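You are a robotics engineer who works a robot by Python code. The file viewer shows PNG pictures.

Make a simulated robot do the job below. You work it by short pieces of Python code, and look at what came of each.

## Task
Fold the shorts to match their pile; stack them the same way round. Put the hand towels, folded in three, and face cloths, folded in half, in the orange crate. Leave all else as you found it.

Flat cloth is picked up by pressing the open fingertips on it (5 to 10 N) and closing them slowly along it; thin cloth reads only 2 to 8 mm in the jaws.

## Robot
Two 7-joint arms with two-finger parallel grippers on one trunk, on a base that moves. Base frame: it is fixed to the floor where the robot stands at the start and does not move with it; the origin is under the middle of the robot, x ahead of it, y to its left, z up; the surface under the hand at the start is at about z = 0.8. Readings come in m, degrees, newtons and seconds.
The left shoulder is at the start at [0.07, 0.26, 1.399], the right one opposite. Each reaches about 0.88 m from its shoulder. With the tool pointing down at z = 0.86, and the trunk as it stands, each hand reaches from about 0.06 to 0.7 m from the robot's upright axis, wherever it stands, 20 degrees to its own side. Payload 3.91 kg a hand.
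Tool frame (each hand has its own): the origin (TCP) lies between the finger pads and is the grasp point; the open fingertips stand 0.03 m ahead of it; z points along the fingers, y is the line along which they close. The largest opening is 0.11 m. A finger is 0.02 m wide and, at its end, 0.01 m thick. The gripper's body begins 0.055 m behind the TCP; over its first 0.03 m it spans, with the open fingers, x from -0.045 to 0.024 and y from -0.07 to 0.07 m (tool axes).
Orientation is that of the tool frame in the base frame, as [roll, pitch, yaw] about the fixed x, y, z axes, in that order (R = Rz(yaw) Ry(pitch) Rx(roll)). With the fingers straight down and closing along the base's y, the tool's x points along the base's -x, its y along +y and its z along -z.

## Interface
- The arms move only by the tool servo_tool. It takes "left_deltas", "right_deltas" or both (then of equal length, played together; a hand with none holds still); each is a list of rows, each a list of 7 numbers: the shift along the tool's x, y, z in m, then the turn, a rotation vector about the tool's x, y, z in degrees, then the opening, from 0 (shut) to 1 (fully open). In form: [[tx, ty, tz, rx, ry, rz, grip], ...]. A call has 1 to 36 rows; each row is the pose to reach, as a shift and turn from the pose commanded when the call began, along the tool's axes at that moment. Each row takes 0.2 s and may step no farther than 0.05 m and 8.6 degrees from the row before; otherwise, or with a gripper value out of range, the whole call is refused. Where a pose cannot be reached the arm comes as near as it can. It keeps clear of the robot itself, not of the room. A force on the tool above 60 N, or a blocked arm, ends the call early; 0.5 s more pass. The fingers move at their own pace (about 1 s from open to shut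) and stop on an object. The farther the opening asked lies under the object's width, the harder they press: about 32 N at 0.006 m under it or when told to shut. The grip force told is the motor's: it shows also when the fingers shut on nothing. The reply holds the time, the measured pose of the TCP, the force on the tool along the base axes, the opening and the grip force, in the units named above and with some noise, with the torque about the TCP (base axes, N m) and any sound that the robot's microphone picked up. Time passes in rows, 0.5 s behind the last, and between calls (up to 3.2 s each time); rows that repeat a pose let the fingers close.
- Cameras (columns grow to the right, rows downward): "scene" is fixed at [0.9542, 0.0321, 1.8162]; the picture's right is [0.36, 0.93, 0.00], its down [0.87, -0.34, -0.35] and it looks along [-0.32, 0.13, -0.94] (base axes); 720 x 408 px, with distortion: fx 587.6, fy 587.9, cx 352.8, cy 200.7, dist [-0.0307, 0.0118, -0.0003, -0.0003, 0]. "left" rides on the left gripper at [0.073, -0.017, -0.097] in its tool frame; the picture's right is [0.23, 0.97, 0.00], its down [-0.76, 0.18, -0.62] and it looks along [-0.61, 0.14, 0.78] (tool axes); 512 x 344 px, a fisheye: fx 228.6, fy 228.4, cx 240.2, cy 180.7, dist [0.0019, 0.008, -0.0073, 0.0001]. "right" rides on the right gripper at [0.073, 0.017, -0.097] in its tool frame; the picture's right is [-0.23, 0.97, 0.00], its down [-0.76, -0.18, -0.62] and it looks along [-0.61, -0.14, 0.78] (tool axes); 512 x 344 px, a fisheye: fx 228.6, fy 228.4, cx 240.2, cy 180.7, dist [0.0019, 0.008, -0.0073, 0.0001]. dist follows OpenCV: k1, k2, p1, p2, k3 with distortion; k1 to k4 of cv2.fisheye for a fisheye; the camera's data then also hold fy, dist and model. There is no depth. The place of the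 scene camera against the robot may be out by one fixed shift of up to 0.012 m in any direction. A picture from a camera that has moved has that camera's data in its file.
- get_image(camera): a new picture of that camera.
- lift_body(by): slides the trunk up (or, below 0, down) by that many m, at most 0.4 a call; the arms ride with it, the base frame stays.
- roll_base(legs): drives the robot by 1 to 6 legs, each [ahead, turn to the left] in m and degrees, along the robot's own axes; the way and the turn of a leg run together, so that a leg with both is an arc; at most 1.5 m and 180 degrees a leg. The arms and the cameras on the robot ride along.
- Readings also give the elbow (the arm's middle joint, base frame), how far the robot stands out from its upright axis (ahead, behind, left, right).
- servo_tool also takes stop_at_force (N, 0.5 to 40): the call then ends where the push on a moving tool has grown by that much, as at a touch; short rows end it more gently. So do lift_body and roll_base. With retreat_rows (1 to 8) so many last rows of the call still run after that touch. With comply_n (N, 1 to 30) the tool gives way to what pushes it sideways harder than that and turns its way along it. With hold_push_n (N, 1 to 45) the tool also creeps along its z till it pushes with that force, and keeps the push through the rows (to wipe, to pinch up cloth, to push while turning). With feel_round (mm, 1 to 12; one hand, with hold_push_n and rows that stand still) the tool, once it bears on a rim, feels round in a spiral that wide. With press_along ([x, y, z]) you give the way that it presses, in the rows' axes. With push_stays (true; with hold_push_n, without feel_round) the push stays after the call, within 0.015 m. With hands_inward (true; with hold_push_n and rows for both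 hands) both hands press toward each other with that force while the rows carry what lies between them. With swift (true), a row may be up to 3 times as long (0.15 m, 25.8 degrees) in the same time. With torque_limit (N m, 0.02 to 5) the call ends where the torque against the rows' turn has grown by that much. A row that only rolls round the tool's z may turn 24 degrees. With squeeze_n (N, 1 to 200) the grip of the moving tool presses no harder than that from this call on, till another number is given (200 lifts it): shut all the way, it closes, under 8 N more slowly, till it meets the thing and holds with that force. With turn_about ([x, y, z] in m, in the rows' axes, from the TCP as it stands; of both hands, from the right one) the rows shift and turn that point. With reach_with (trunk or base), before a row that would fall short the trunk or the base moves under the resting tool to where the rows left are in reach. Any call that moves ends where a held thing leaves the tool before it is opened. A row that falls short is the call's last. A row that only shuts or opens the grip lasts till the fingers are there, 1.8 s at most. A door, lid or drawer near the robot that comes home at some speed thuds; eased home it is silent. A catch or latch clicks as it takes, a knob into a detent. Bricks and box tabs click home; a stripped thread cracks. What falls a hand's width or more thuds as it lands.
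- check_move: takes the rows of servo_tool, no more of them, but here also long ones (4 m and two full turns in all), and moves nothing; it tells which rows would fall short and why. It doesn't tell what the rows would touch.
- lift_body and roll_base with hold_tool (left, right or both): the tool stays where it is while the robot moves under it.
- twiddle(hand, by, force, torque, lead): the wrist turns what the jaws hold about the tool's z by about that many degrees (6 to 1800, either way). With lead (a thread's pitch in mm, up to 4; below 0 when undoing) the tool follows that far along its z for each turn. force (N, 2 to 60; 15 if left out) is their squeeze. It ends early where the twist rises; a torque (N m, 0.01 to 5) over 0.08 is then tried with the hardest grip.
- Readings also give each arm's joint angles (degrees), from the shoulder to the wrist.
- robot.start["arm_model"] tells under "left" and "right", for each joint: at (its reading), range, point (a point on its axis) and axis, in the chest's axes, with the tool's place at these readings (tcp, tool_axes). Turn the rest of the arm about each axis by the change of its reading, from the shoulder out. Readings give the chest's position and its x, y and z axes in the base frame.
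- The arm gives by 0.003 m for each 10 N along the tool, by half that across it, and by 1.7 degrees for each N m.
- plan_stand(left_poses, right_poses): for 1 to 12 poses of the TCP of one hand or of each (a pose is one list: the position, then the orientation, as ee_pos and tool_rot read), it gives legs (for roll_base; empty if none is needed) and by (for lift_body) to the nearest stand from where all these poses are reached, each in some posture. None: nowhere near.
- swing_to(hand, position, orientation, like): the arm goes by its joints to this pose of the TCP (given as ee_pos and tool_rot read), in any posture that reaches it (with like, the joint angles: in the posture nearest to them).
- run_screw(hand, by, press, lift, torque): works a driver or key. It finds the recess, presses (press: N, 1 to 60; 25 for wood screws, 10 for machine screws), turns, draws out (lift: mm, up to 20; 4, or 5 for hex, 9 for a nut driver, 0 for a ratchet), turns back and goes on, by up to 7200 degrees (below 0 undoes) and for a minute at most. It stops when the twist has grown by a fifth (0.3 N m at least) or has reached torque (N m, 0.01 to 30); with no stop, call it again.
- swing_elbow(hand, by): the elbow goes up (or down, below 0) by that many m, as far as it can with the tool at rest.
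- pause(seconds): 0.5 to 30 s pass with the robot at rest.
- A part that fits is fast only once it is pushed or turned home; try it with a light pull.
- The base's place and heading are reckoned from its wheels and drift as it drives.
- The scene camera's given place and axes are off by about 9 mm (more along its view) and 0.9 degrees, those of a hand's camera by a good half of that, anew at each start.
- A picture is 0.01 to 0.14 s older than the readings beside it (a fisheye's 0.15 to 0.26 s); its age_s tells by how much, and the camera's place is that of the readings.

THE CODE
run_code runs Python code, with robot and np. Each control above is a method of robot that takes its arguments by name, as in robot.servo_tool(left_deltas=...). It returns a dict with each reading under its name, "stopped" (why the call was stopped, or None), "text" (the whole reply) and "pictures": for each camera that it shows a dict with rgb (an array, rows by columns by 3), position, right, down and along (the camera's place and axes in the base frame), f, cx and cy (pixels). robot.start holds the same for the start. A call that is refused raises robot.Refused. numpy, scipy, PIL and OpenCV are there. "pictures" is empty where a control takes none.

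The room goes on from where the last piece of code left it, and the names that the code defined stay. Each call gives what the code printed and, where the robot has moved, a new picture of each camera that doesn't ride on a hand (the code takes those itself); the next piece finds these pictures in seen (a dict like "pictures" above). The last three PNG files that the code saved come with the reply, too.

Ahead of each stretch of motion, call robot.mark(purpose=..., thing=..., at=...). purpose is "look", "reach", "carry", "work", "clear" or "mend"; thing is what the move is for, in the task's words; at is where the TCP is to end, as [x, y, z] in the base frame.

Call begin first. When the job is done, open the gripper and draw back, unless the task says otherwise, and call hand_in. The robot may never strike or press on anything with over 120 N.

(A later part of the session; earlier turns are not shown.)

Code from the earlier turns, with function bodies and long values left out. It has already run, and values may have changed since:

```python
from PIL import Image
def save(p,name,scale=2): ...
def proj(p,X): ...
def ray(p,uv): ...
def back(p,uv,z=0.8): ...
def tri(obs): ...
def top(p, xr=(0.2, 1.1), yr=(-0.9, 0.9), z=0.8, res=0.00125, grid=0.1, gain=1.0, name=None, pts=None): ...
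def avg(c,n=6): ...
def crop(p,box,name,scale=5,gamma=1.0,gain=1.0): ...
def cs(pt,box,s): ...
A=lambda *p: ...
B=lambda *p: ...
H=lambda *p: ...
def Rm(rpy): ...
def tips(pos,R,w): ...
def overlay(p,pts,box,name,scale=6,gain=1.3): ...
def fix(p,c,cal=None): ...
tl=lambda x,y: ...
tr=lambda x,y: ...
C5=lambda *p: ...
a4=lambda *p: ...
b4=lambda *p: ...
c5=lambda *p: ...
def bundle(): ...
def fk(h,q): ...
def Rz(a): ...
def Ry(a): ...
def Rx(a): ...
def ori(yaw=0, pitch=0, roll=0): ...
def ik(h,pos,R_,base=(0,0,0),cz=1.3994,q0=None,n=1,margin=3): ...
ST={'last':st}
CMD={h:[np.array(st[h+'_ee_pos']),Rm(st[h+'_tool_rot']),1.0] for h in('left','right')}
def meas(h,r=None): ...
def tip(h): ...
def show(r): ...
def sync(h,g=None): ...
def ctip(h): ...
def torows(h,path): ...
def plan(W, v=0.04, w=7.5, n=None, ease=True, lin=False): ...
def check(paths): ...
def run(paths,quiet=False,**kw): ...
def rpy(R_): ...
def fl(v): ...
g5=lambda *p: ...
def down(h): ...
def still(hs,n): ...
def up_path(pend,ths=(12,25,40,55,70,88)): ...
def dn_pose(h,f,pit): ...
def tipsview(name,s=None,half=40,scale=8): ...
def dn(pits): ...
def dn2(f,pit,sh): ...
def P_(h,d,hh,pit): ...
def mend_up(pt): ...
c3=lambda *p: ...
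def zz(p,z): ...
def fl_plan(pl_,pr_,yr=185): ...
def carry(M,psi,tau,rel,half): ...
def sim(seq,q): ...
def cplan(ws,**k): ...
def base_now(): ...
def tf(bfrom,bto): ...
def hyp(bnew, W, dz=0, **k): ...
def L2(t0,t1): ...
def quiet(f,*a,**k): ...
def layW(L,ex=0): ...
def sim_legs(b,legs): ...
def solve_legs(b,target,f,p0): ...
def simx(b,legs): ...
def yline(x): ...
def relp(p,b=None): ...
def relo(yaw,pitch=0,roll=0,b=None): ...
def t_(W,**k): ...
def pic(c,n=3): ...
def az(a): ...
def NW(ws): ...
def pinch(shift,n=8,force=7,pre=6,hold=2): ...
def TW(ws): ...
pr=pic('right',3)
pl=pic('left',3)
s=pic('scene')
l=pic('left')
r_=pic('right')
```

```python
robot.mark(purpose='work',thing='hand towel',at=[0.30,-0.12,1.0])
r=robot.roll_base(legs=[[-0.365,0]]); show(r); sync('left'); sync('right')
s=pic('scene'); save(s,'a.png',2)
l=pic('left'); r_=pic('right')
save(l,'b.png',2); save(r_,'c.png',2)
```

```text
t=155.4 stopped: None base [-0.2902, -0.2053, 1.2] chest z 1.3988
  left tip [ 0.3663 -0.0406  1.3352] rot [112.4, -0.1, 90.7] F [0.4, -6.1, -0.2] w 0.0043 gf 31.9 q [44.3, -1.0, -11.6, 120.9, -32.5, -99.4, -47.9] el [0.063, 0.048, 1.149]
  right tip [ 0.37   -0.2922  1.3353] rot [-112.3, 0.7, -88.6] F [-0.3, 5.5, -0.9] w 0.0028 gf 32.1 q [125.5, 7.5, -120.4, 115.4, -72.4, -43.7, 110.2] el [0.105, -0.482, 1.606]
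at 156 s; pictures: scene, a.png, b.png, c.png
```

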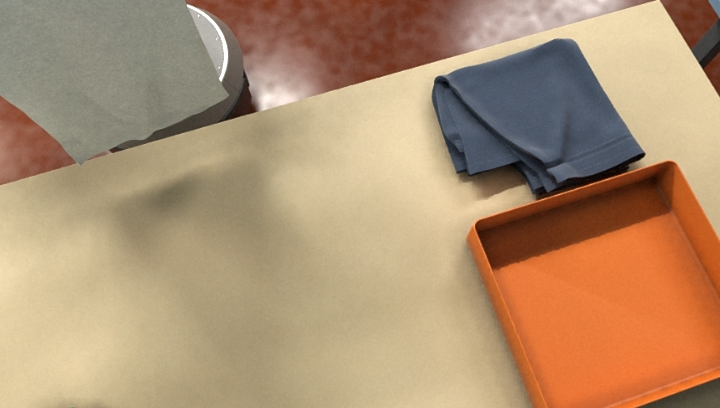

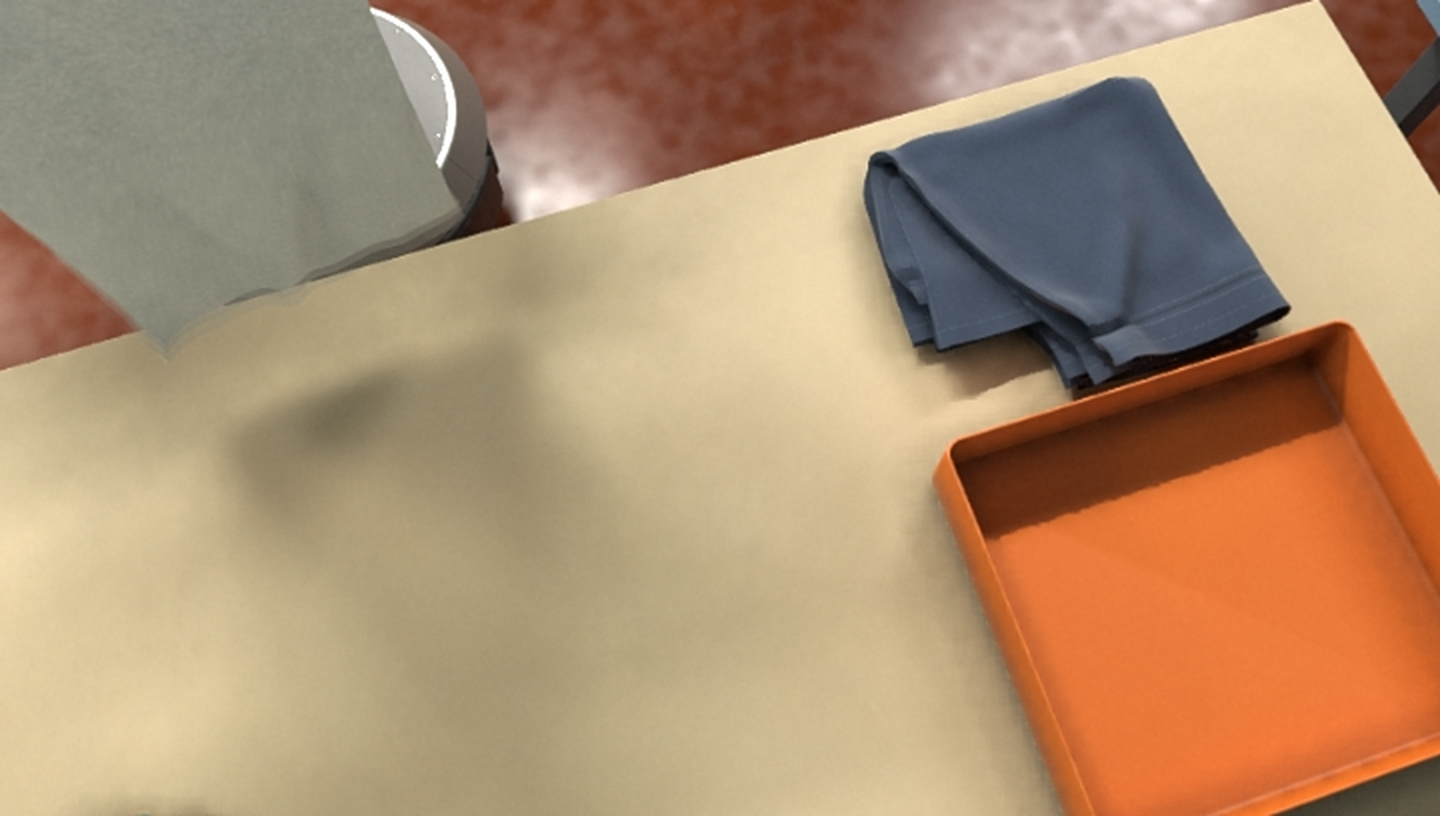

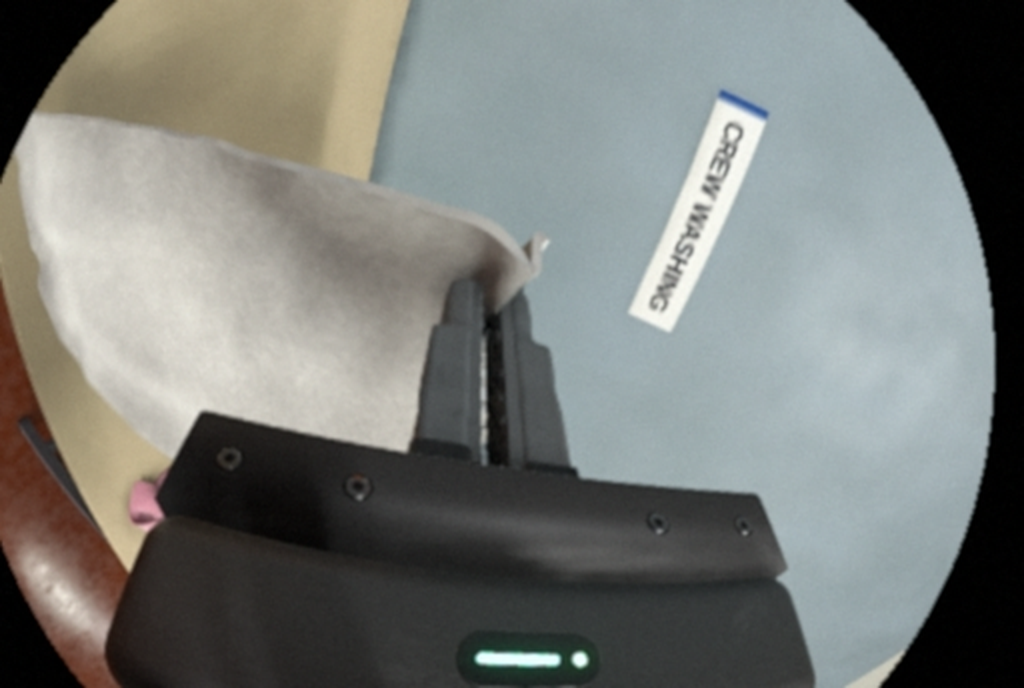

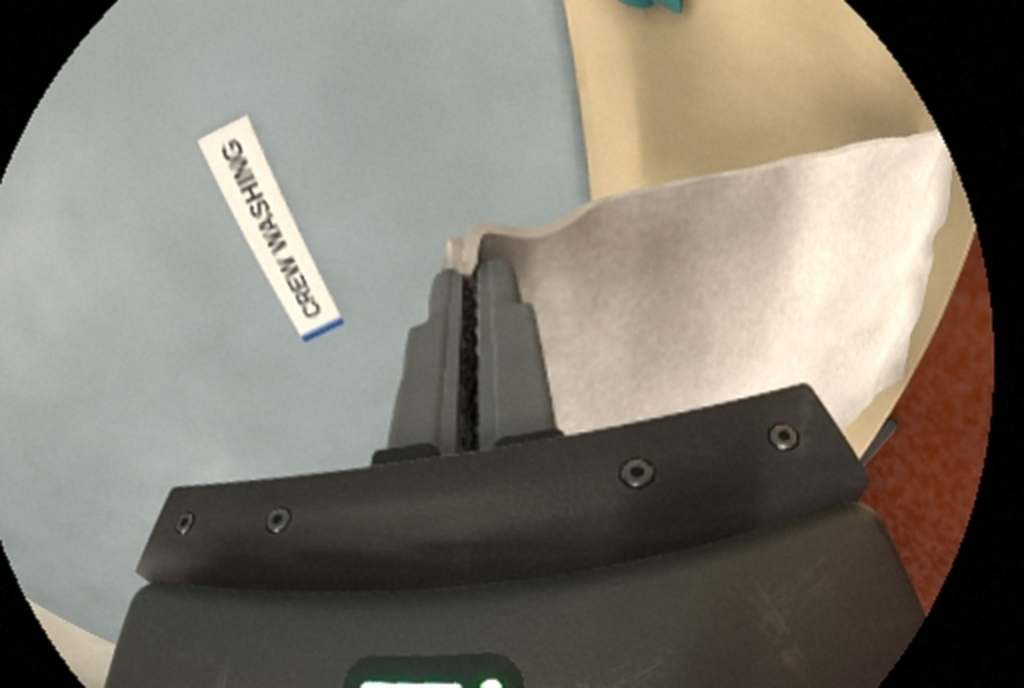

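```python
s=pic('scene')
def two(uv0,uv1,d):
    p0=dict(s); p1=dict(s); p1['position']=s['position']-np.array(d)
    return tri([(p0,H(*uv0)),(p1,H(*uv1))])
print(two((600,596),(460,205),[-0.3725,0.0036,0]))
print(two((265,755),(165,358),[-0.369,0.0036,0]))
ws=[(0.29,-0.155,1.305,66),(0.27,-0.135,1.2,55),(0.28,-0.125,1.08,38),(0.32,-0.125,0.97,22)]
print(t_(TW(ws)))
save(s,'a.png',2)
```

```text
(array([ 0.73809544, -0.00794543,  0.90267947]), [array([-2.7,  1. ]), array([ 2.4, -0.8])])
(array([ 0.75207557, -0.3040241 ,  0.84321641]), [array([-3.4,  1.1]), array([ 3.1, -0.6])])
every row is in reach
at 160 s; pictures: scene, a.png
```

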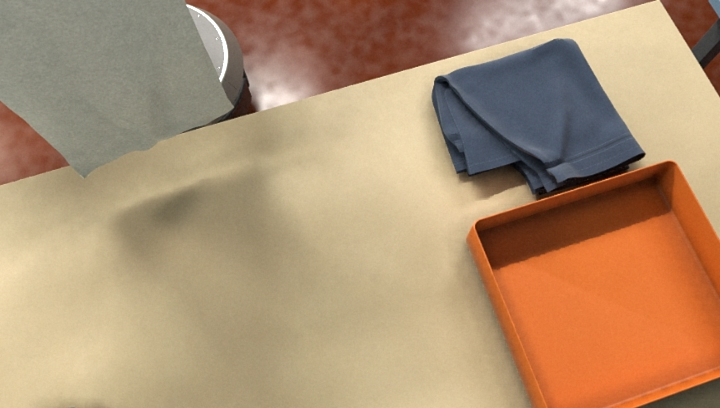

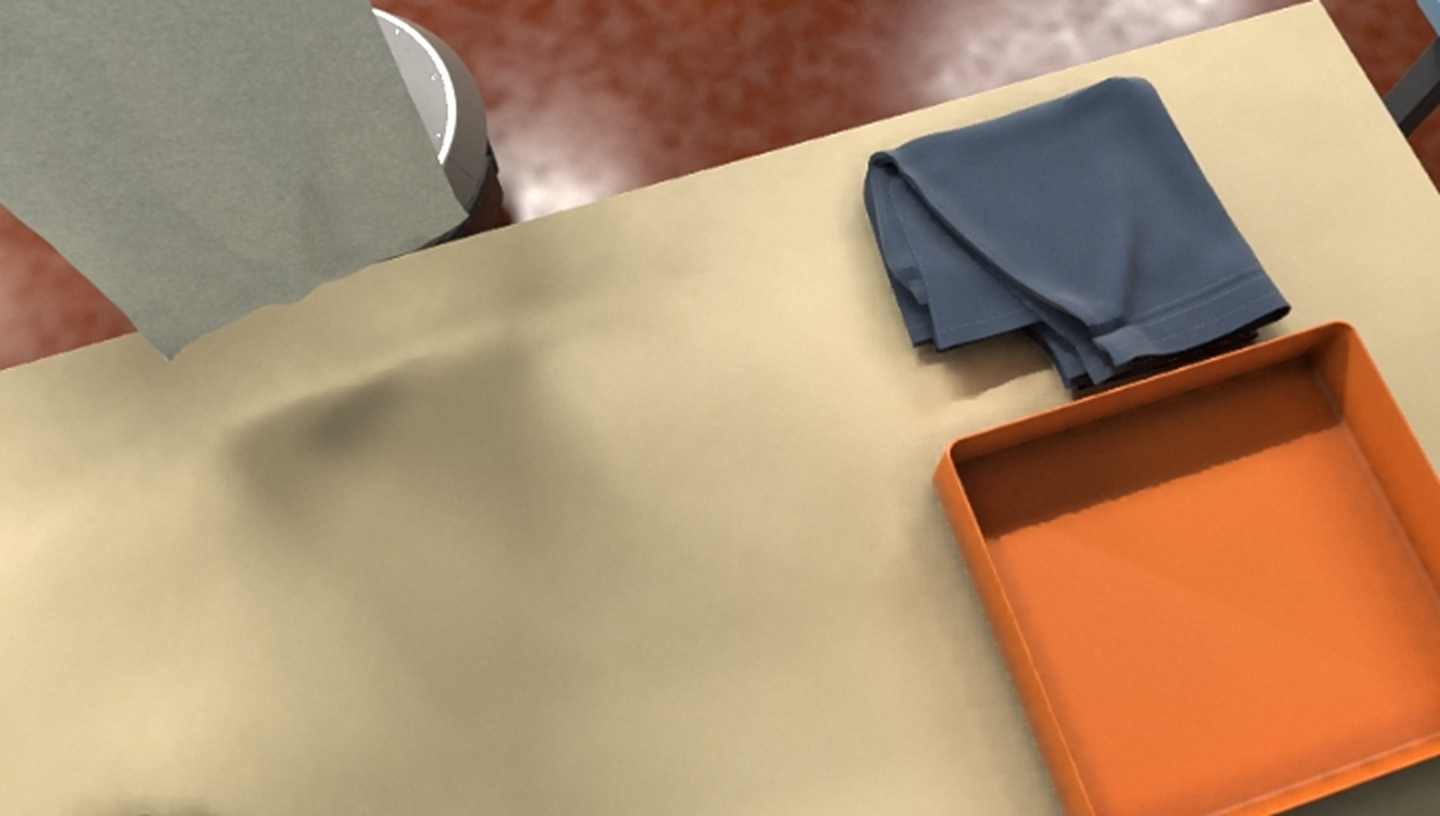

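```python
ws=[(0.285,-0.155,1.315,67),(0.27,-0.135,1.2,55),(0.275,-0.125,1.08,38),(0.32,-0.125,0.97,22)]
txt=t_(TW(ws),v=0.035); print(txt)
if txt.startswith('every'):
    robot.mark(purpose='work',thing='hand towel',at=[0.32,-0.125,0.97])
    r=run(plan(TW(ws),v=0.035))
    l=pic('left',1); r_=pic('right',1)
    save(l,'b.png',2); save(r_,'c.png',2)
```

```text
every row is in reach
t=164.7 stopped: None base [-0.2904, -0.2053, 1.2] chest z 1.4002
  left tip [ 0.3174 -0.002   0.9713] rot [157.6, 0.1, 90.2] F [0.2, -2.2, -0.4] w 0.0043 gf 31.7 q [22.5, -2.3, -3.8, 94.6, -21.0, -95.2, -66.1] el [-0.05, 0.041, 1.063]
  right tip [ 0.3172 -0.2478  0.9709] rot [-157.9, 0.0, -90.0] F [-0.7, 1.8, -0.4] w 0.0027 gf 32.0 q [89.9, 0.5, -125.1, 81.6, -52.8, -17.4, 83.6] el [0.166, -0.435, 1.382]
  > left joints allow a turn about the tool's z of: [150.0, -310.0]
  > right joints allow a turn about the tool's z of: [110.0, -270.0]
at 165 s; pictures: scene, b.png, c.png
```

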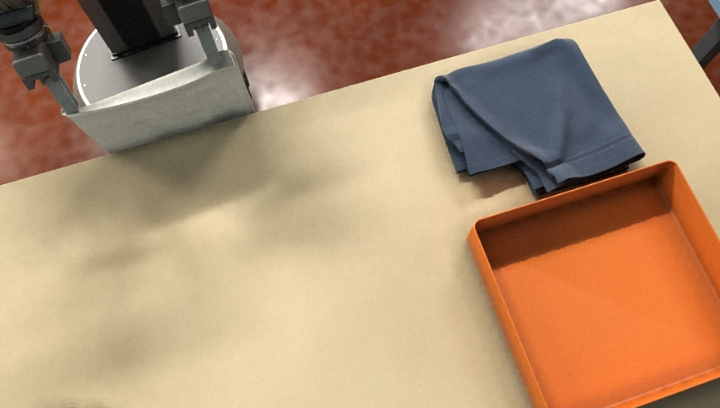

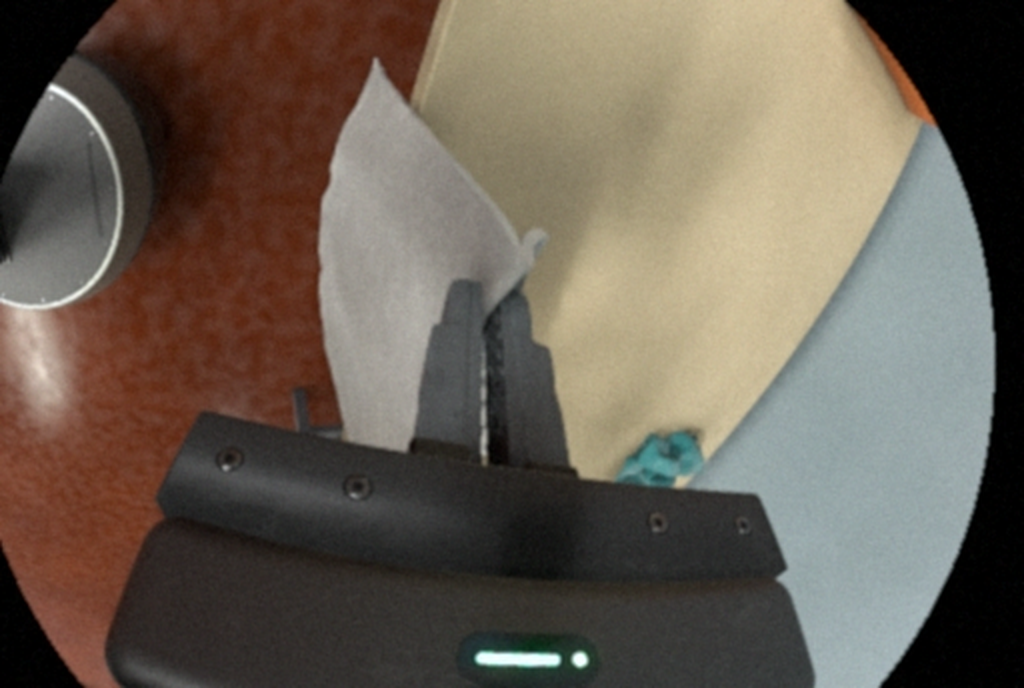

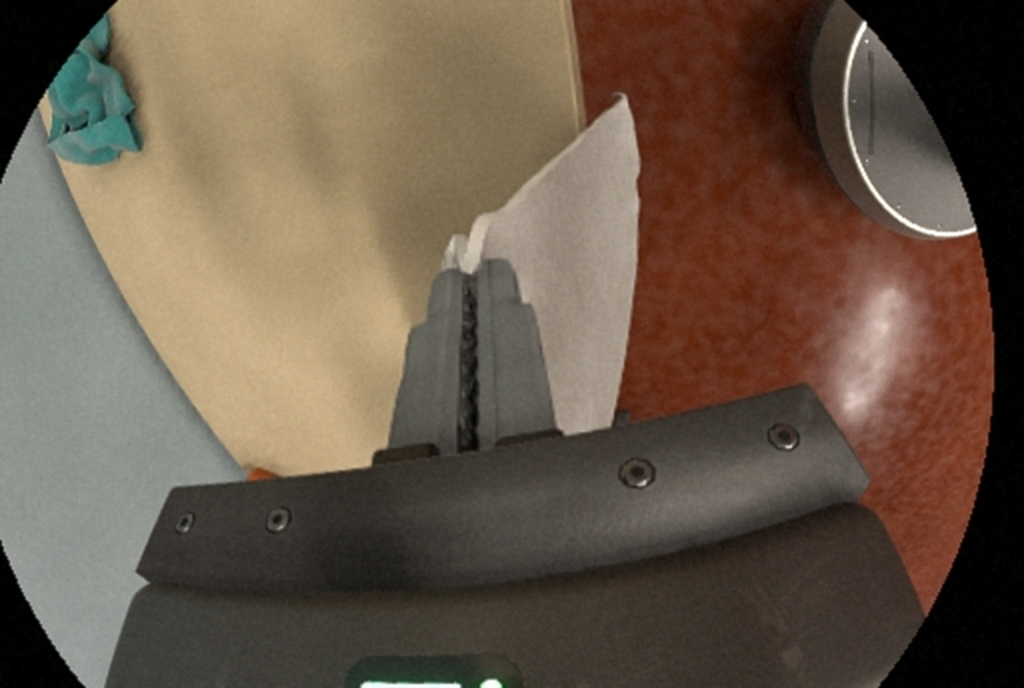

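```python
W1=TW([(0.30,-0.125,0.905,7)])
W2=TW([(0.30,-0.125,0.905,7),(0.335,-0.125,0.84,2),(0.345,-0.125,0.807,0)])
txt=t_(W2,v=0.03); print(txt)
if txt.startswith('every'):
    robot.mark(purpose='work',thing='hand towel',at=[0.875,-0.115,0.837])
    r=run(plan(W1,v=0.03))
    r=robot.roll_base(legs=[[0.53,-1.0]]); show(r); sync('left'); sync('right')
    s=pic('scene'); save(s,'a.png',2)
    l=pic('left',1); r_=pic('right',1)
    save(l,'b.png',2); save(r_,'c.png',2)
```

```text
right hand would fall short: row 8 (row 8: the arm is stretched; short by 0.012 m and 1.0 degrees; the last pose is in reach with the t
at 168 s; pictures: scene
```

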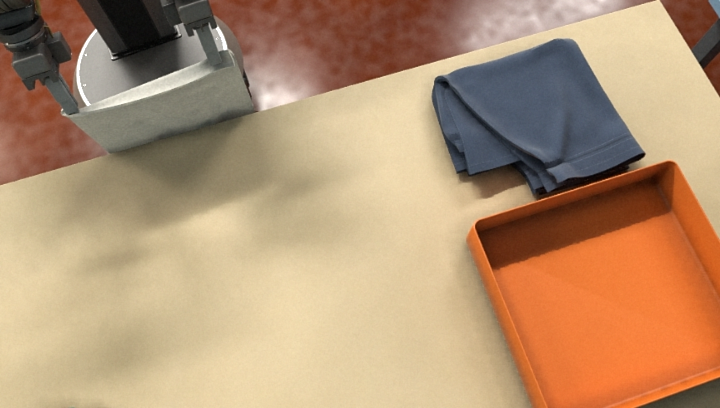

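```python
W1=TW([(0.285,-0.125,0.90,8)])
W2=TW([(0.285,-0.125,0.90,8),(0.315,-0.125,0.84,4),(0.325,-0.125,0.803,2)])
txt=t_(W2,v=0.03); print(txt)
if txt.startswith('every'):
    robot.mark(purpose='work',thing='hand towel',at=[0.875,-0.115,0.837])
    r=run(plan(W1,v=0.03))
    r=robot.roll_base(legs=[[0.55,-1.0]]); show(r); sync('left'); sync('right')
    s=pic('scene'); save(s,'a.png',2)
    l=pic('left',1); r_=pic('right',1)
    save(l,'b.png',2); save(r_,'c.png',2)
```

```text
every row is in reach
t=170.6 stopped: None base [-0.2904, -0.2053, 1.2] chest z 1.4
  left tip [ 0.2828 -0.0022  0.901 ] rot [171.7, 0.1, 90.0] F [0.2, -2.1, -0.2] w 0.0043 gf 32.1 q [22.6, -3.7, -1.7, 83.3, -20.9, -98.3, -67.9] el [-0.049, 0.032, 1.063]
  right tip [ 0.2831 -0.2477  0.9008] rot [-171.8, 0.1, -89.9] F [-0.8, 1.8, -0.3] w 0.0026 gf 32.2 q [80.7, -0.9, -122.5, 68.1, -54.1, -5.1, 73.6] el [0.157, -0.426, 1.322]
  > left joints allow a turn about the tool's z of: [150.0, -310.0]
  > right joints allow a turn about the tool's z of: [130.0, -260.0]
t=173.7 stopped: None base [0.2586, -0.1985, 0.8] chest z 1.4
  left tip [0.8336 0.0034 0.8999] rot [171.9, 0.1, 89.7] F [0.7, -2.6, 0.2] w 0.0043 gf 31.9 q [22.6, -3.7, -1.7, 83.4, -20.9, -98.3, -67.9] el [0.5, 0.04, 1.063]
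  right tip [ 0.8326 -0.2423  0.8995] rot [-171.9, 0.1, -90.2] F [-0.6, 1.8, -0.2] w 0.0026 gf 31.6 q [80.7, -0.9, -122.6, 68.1, -54.1, -5.1, 73.6] el [0.703, -0.42, 1.323]
at 174 s; pictures: scene, a.png, b.png, c.png
```

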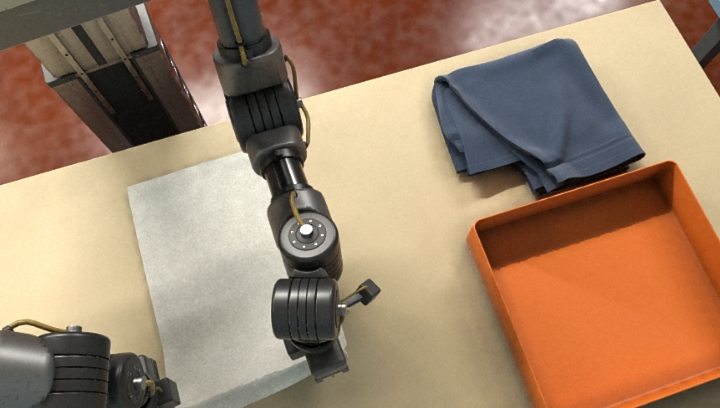

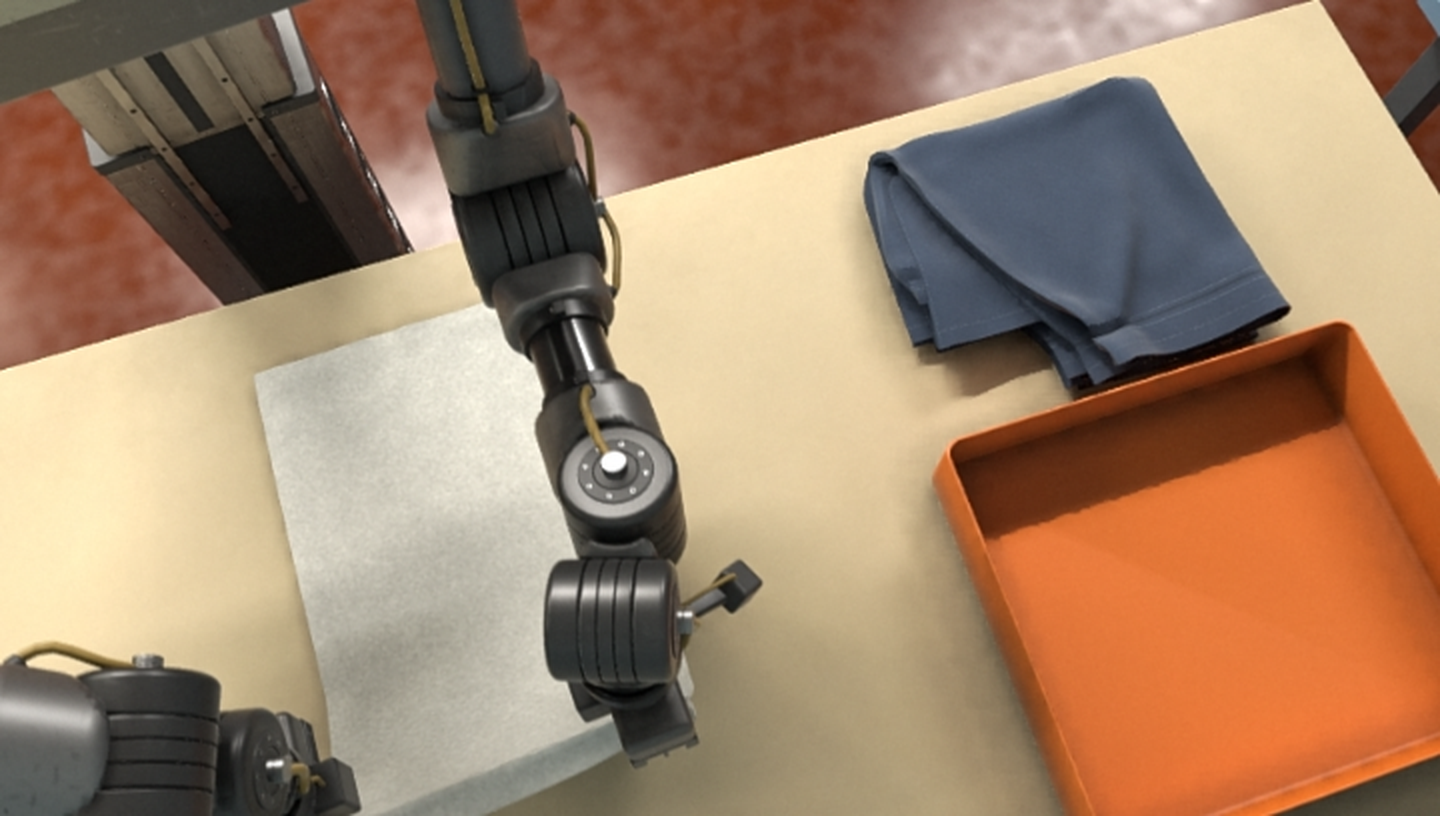

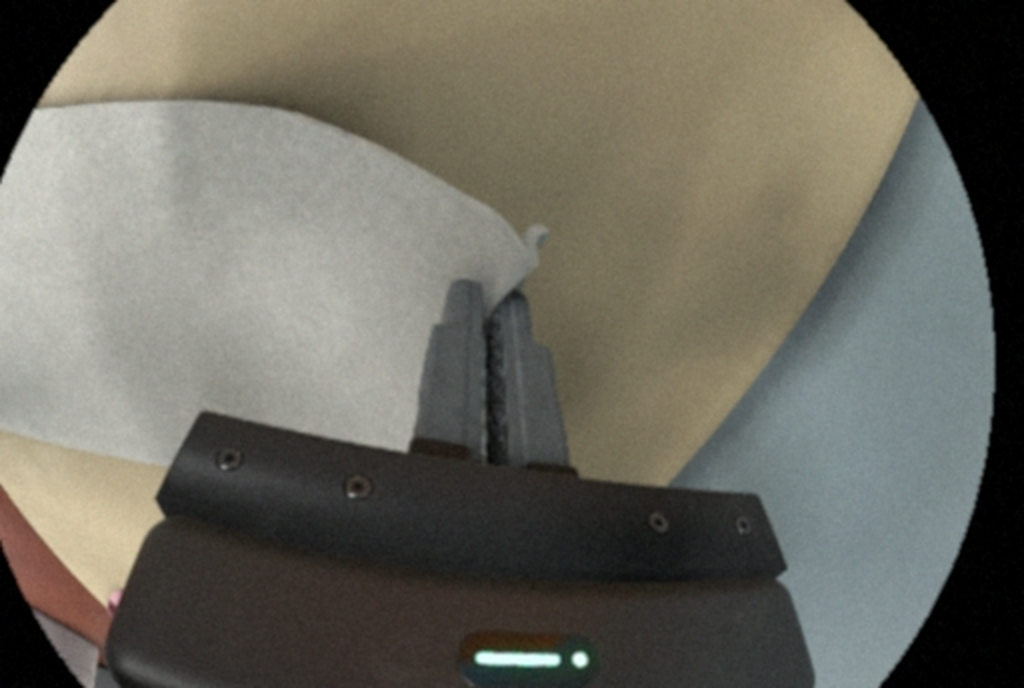

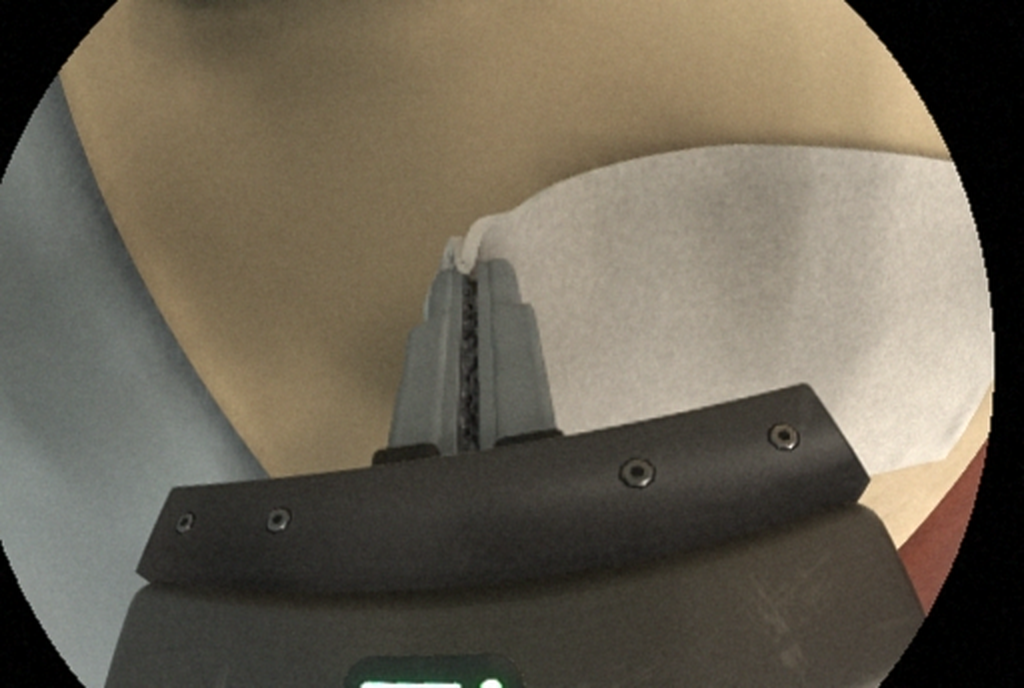

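```python
W=TW([(0.860,-0.1195,0.845,4),(0.868,-0.1195,0.8075,1)])
def opened(W,shift,g):
    W2={}
    for h in W:
        t,R_,_=W[h][-1]; W2[h]=list(W[h])+[(np.array(t)+[shift[h],0,-0.003],R_,g[h])]
    return W2
sh={'left':0.026,'right':0.008}; gg={'left':0.055/0.11,'right':0.02/0.11}
txt=t_(opened(W,sh,gg),v=0.02); print(txt)
if txt.startswith('every'):
    r=run(plan(W,v=0.022))
    l=pic('left',1); r_=pic('right',1)
    save(l,'b.png',2); save(r_,'c.png',2)
```

```text
right hand would fall short: row 7, 8, 9 (row 7: joint 3 at its end (1 is at the shoulder); short by 0.011 m and 1.0 degrees; another p
at 174 s; pictures: scene
```

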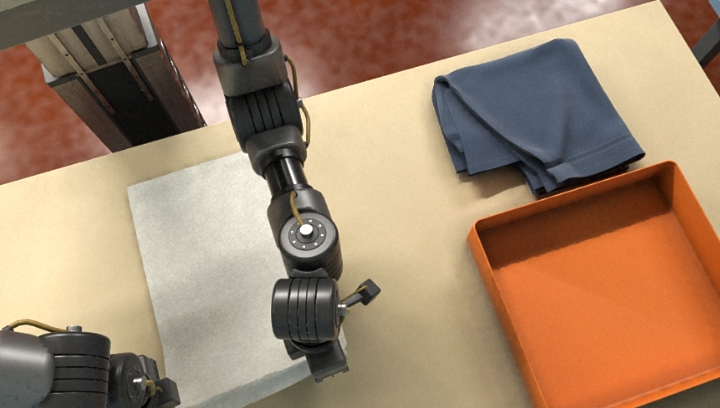

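```python
for y in(-0.1195,-0.135):
  for ta in(1,3,5,7):
    W=TW([(0.860,(y-0.1195)/2,0.845,(ta+8)/2),(0.868,y,0.8075,ta)])
    print(y,ta,t_(opened(W,sh,gg),v=0.022)[:200])
```

```text
-0.1195 1 right hand would fall short: row 6, 7, 8 (row 6: joint 3 at its end (1 is at the shoulder); short by 0.01 m and 1.0 degrees; another po
-0.1195 3 right hand would fall short: row 6, 7, 8 (row 6: joint 3 at its end (1 is at the shoulder); short by 0.004 m and 0.0 degrees; another p
-0.1195 5 right hand would fall short: row 8 (row 8: joint 3 at its end (1 is at the shoulder); short by 0.005 m and 0.0 degrees; another posture
-0.1195 7 every row is in reach
-0.135 1 right hand would fall short: row 6, 7, 8 (row 6: joint 3 at its end (1 is at the shoulder); short by 0.006 m and 1.0 degrees; another p
-0.135 3 right hand would fall short: row 7, 8 (row 7: joint 3 at its end (1 is at the shoulder); short by 0.004 m and 0.0 degrees; another post
-0.135 5 every row is in reach
-0.135 7 every row is in reach
at 174 s; pictures: scene
```

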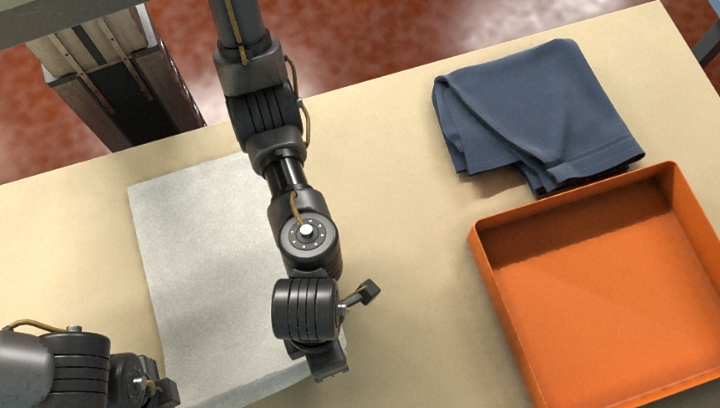

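```python
Wl=TW([(0.860,-0.1195,0.845,4),(0.868,-0.1195,0.809,0)]); Wr=TW([(0.860,-0.1195,0.845,8),(0.868,-0.1195,0.808,8)])
W={'left':Wl['left'],'right':Wr['right']}
txt=t_(opened(W,sh,gg),v=0.022); print(txt)
if txt.startswith('every'):
    r=run(plan(W,v=0.022))
    l=pic('left',1); r_=pic('right',1)
    save(l,'b.png',2); save(r_,'c.png',2)
```

```text
every row is in reach
t=176.1 stopped: None base [0.2586, -0.1992, 1.0] chest z 1.3999
  left tip [0.8653 0.0038 0.811 ] rot [179.4, -0.1, 90.1] F [-0.3, -1.9, 0.3] w 0.0043 gf 31.9 q [35.2, -1.6, -7.3, 46.2, -16.6, -80.4, -67.5] el [0.568, 0.052, 1.109]
  right tip [ 0.8655 -0.2415  0.8096] rot [-171.7, 0.1, -90.2] F [-0.6, 1.6, 0.0] w 0.0026 gf 32.0 q [65.7, -12.0, -128.3, 28.9, -47.5, 7.1, 55.9] el [0.656, -0.35, 1.232]
  > left joints allow a turn about the tool's z of: [160.0, -330.0]
  > right joints allow a turn about the tool's z of: [240.0, -240.0]
at 176 s; pictures: scene, b.png, c.png
```

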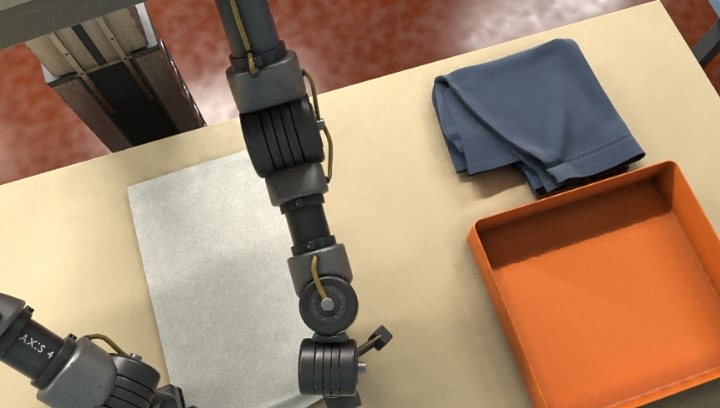

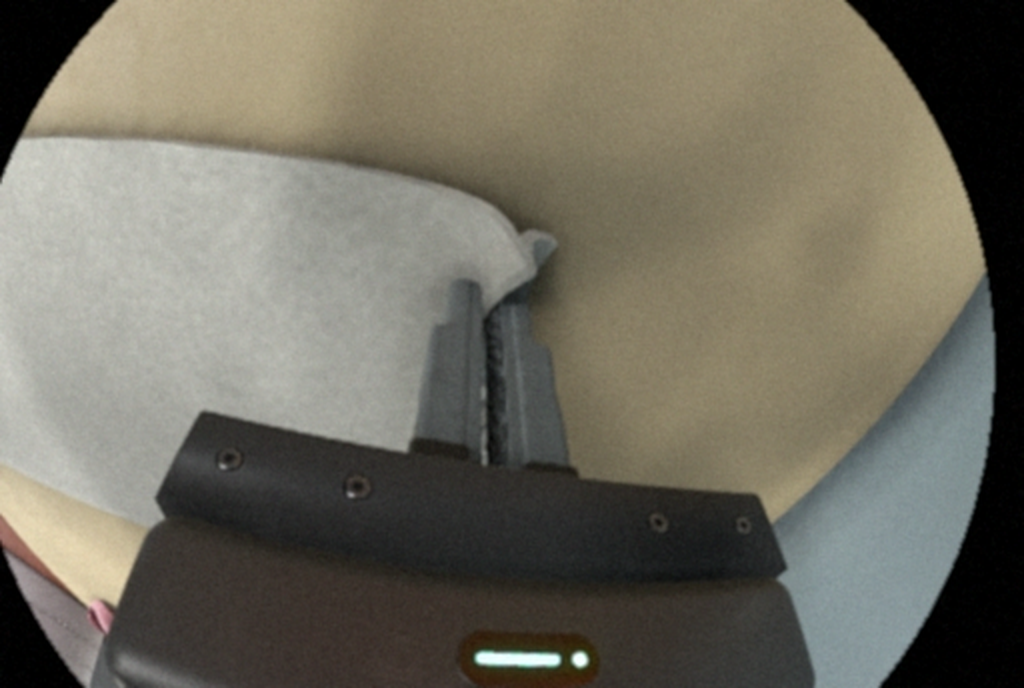

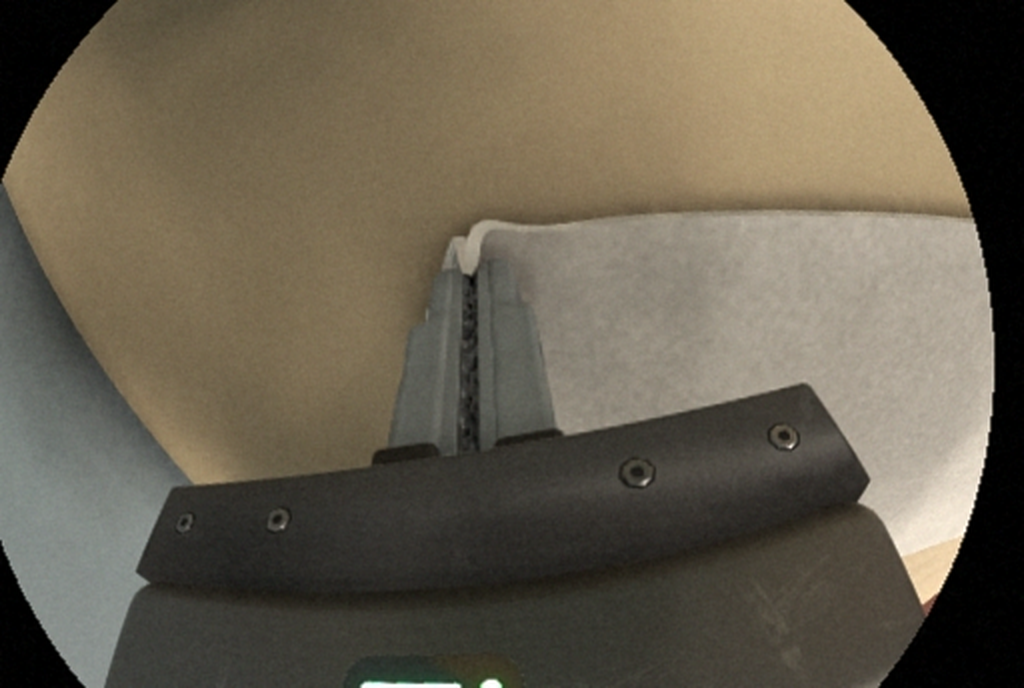

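```python
robot.mark(purpose='clear',thing='hand towel',at=[0.89,0.004,0.834])
n=7; paths={}
for h in('left','right'):
    t0=ctip(h); R_=CMD[h][1]
    paths[h]=[(t0+[0,0,-0.002],R_,0)]*1+[(t0+[0,0,-0.004],R_,0)]*3+[(t0+[sh[h]*k/n,0,-0.004],R_,0.03+(gg[h]-0.03)*k/n) for k in range(1,n+1)]
    paths[h]+=[paths[h][-1]]
r=run(paths,hold_push_n=4,press_along=down('left'))
l=pic('left',1); r_=pic('right',1)
save(l,'b.png',2); save(r_,'c.png',2)
```

```text
t=178.8 stopped: None base [0.2586, -0.1992, 1.0] chest z 1.3998
  left tip [0.89   0.0039 0.8042] rot [179.8, 0.0, 90.0] F [-0.9, -0.5, 3.0] w 0.055 gf 0.0 q [44.3, -2.5, -8.7, 27.4, -13.2, -71.0, -70.5] el [0.611, 0.046, 1.151]
  right tip [ 0.8729 -0.2424  0.8062] rot [-171.9, -0.2, -90.2] F [-1.1, -0.8, 3.6] w 0.0196 gf 0.2 q [62.3, -17.3, -137.8, 15.5, -45.7, 18.3, 56.3] el [0.634, -0.32, 1.215]
  > left joints allow a turn about the tool's z of: [120.0, -280.0]
  > right joints allow a turn about the tool's z of: [120.0, -240.0]
at 179 s; pictures: scene, b.png, c.png
```

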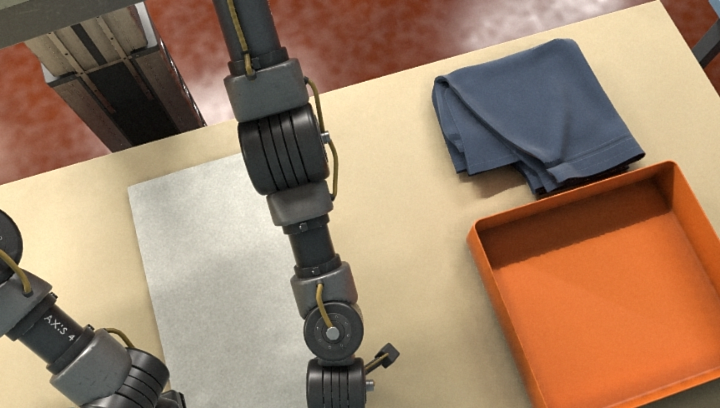

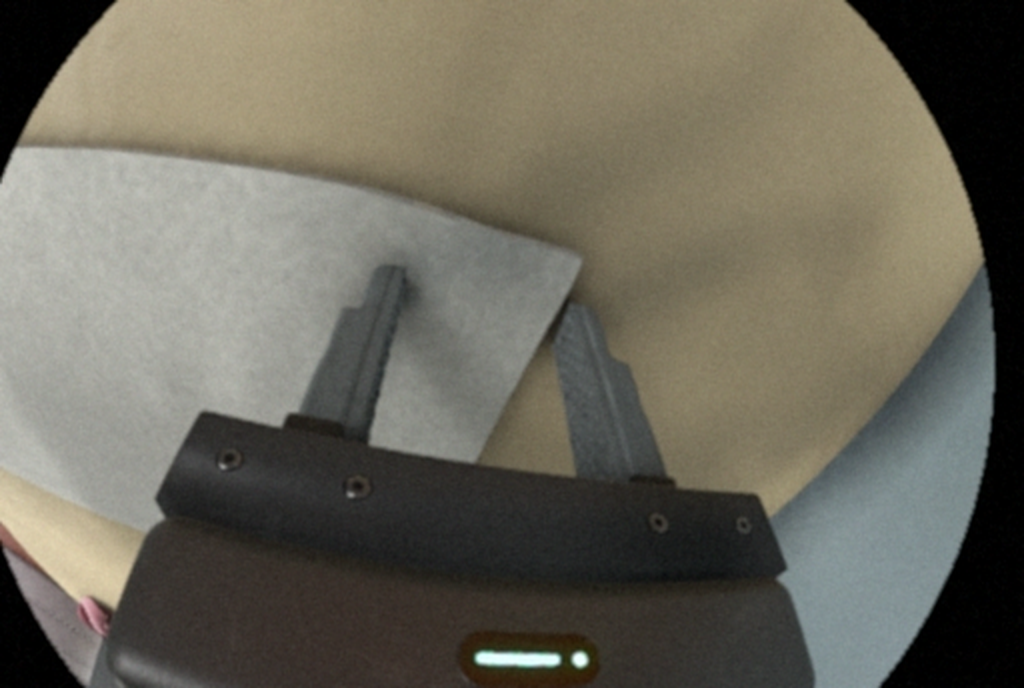

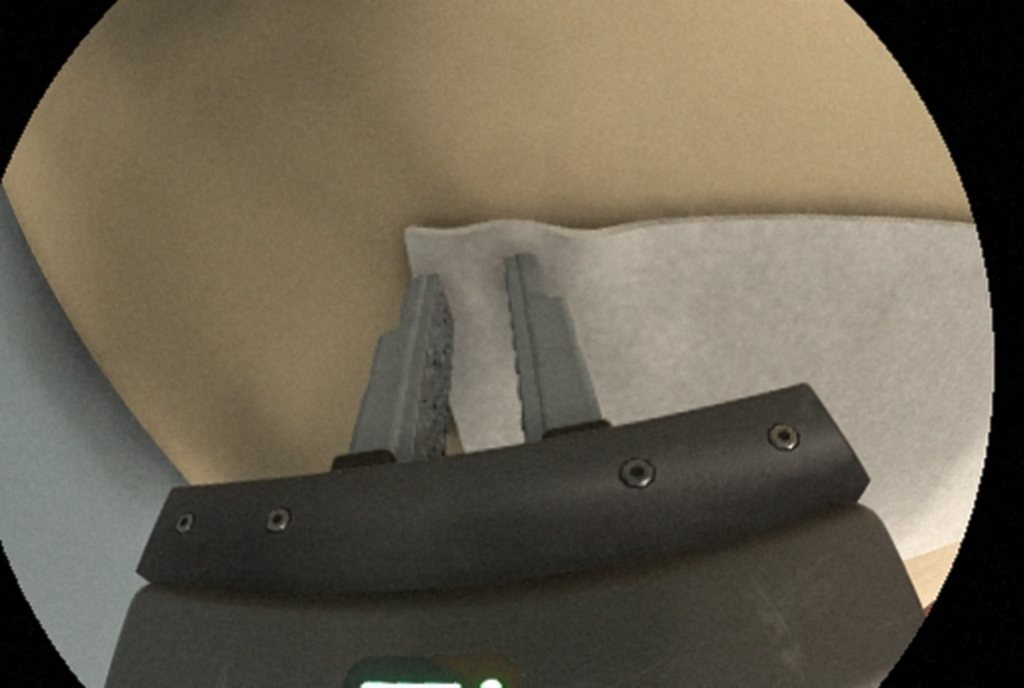

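```python
s=pic('scene'); l=pic('left'); r_=pic('right')
print('far-left',back(l,[H(581,259)],0.804)); print('far-right',back(r_,[H(407,228)],0.806))
print('left edge',back(l,[H(20,148),H(200,160),H(400,200)],0.803)); print('right edge',back(r_,[H(970,223),H(780,214),H(640,223)],0.803))
print('near',back(s,[(127.5,187),(240,153),(168,385)],0.803))
a=top(s,(0.3,1.0),(-0.4,0.2),0.803,0.001,0.05,name='a.png')
b=top(l,(0.3,1.0),(-0.4,0.2),0.803,0.001,0.05); c=top(r_,(0.3,1.0),(-0.4,0.2),0.803,0.001,0.05)
Image.fromarray(np.hstack([c,b])).save('b.png')
tipsview('c.png',s)
```

```text
far-left [[0.91263861 0.03015542 0.804     ]]
far-right [[ 0.88857683 -0.26789576  0.806     ]]
left edge [[0.68768531 0.04461271 0.803     ]
 [0.78559612 0.0404173  0.803     ]
 [0.85370428 0.03585638 0.803     ]]
right edge [[ 0.68652842 -0.2525342   0.803     ]
 [ 0.77631516 -0.25631015  0.803     ]
 [ 0.82107941 -0.25691942  0.803     ]]
near [[ 0.40646953 -0.24268373  0.803     ]
 [ 0.41526373 -0.02530175  0.803     ]
 [ 0.7774626  -0.25871773  0.803     ]]
at 179 s; pictures: a.png, b.png, c.png
```

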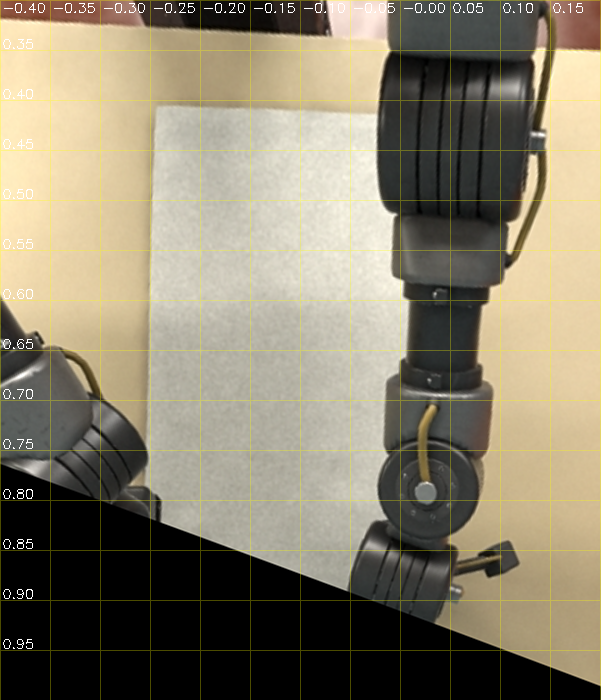

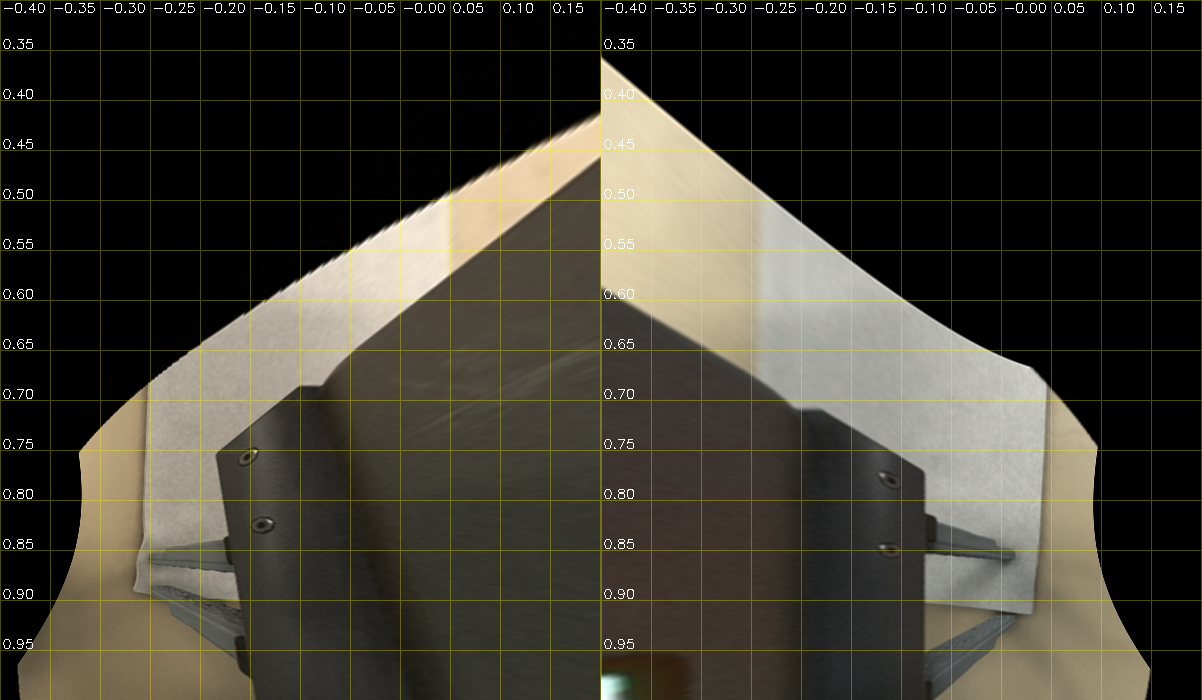

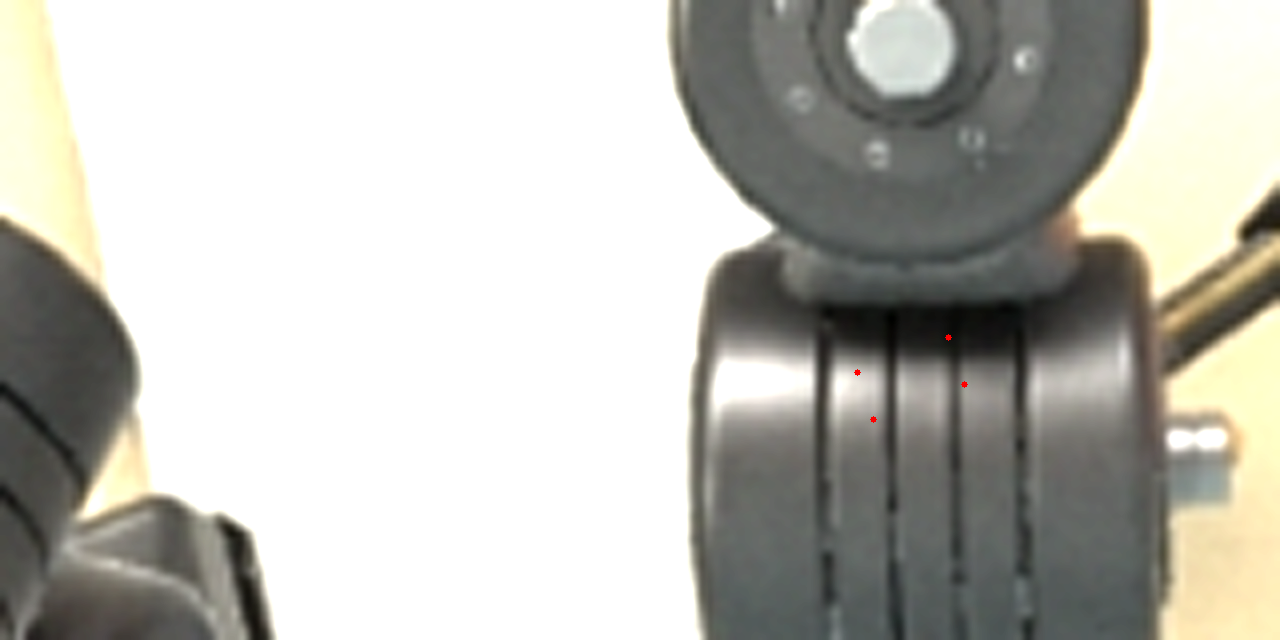

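```python
yw=-2.5; M=np.array([0.575,-0.101,0.85]); 
def NP(M,yw,half,tau=0,g=0,pl=0,pr=0):
    c=carry(M,-90+yw,tau,{'left':ori(0,pl),'right':ori(180,pr)},half); return {h:(c[h][0],c[h][1],g) for h in c}
def seq(*ps): return {h:[p[h] for p in ps] for h in ps[0]}
g=0.05/0.11
up={h:(ctip(h)+[-0.004,0,0.03],CMD[h][1],CMD[h][2]) for h in('left','right')}
W=seq(up,NP([0.76,-0.11,0.875],-1,0.112,3,g),NP(M,yw,0.10,0,g))
W2=seq(up,NP([0.76,-0.11,0.875],-1,0.112,3,g),NP(M,yw,0.10,0,g),NP([0.575,-0.101,0.80],yw,0.10,0,g),NP([0.62,-0.10,0.93],yw,0.10,10,g),NP([0.76,-0.12,1.1],yw,0.10,40,g),NP([0.82,-0.14,1.25],yw,0.10,58,g))
print(t_(W)); print(t_(W2))
```

```text
every row is in reach
every row is in reach
at 179 s; pictures: scene
```

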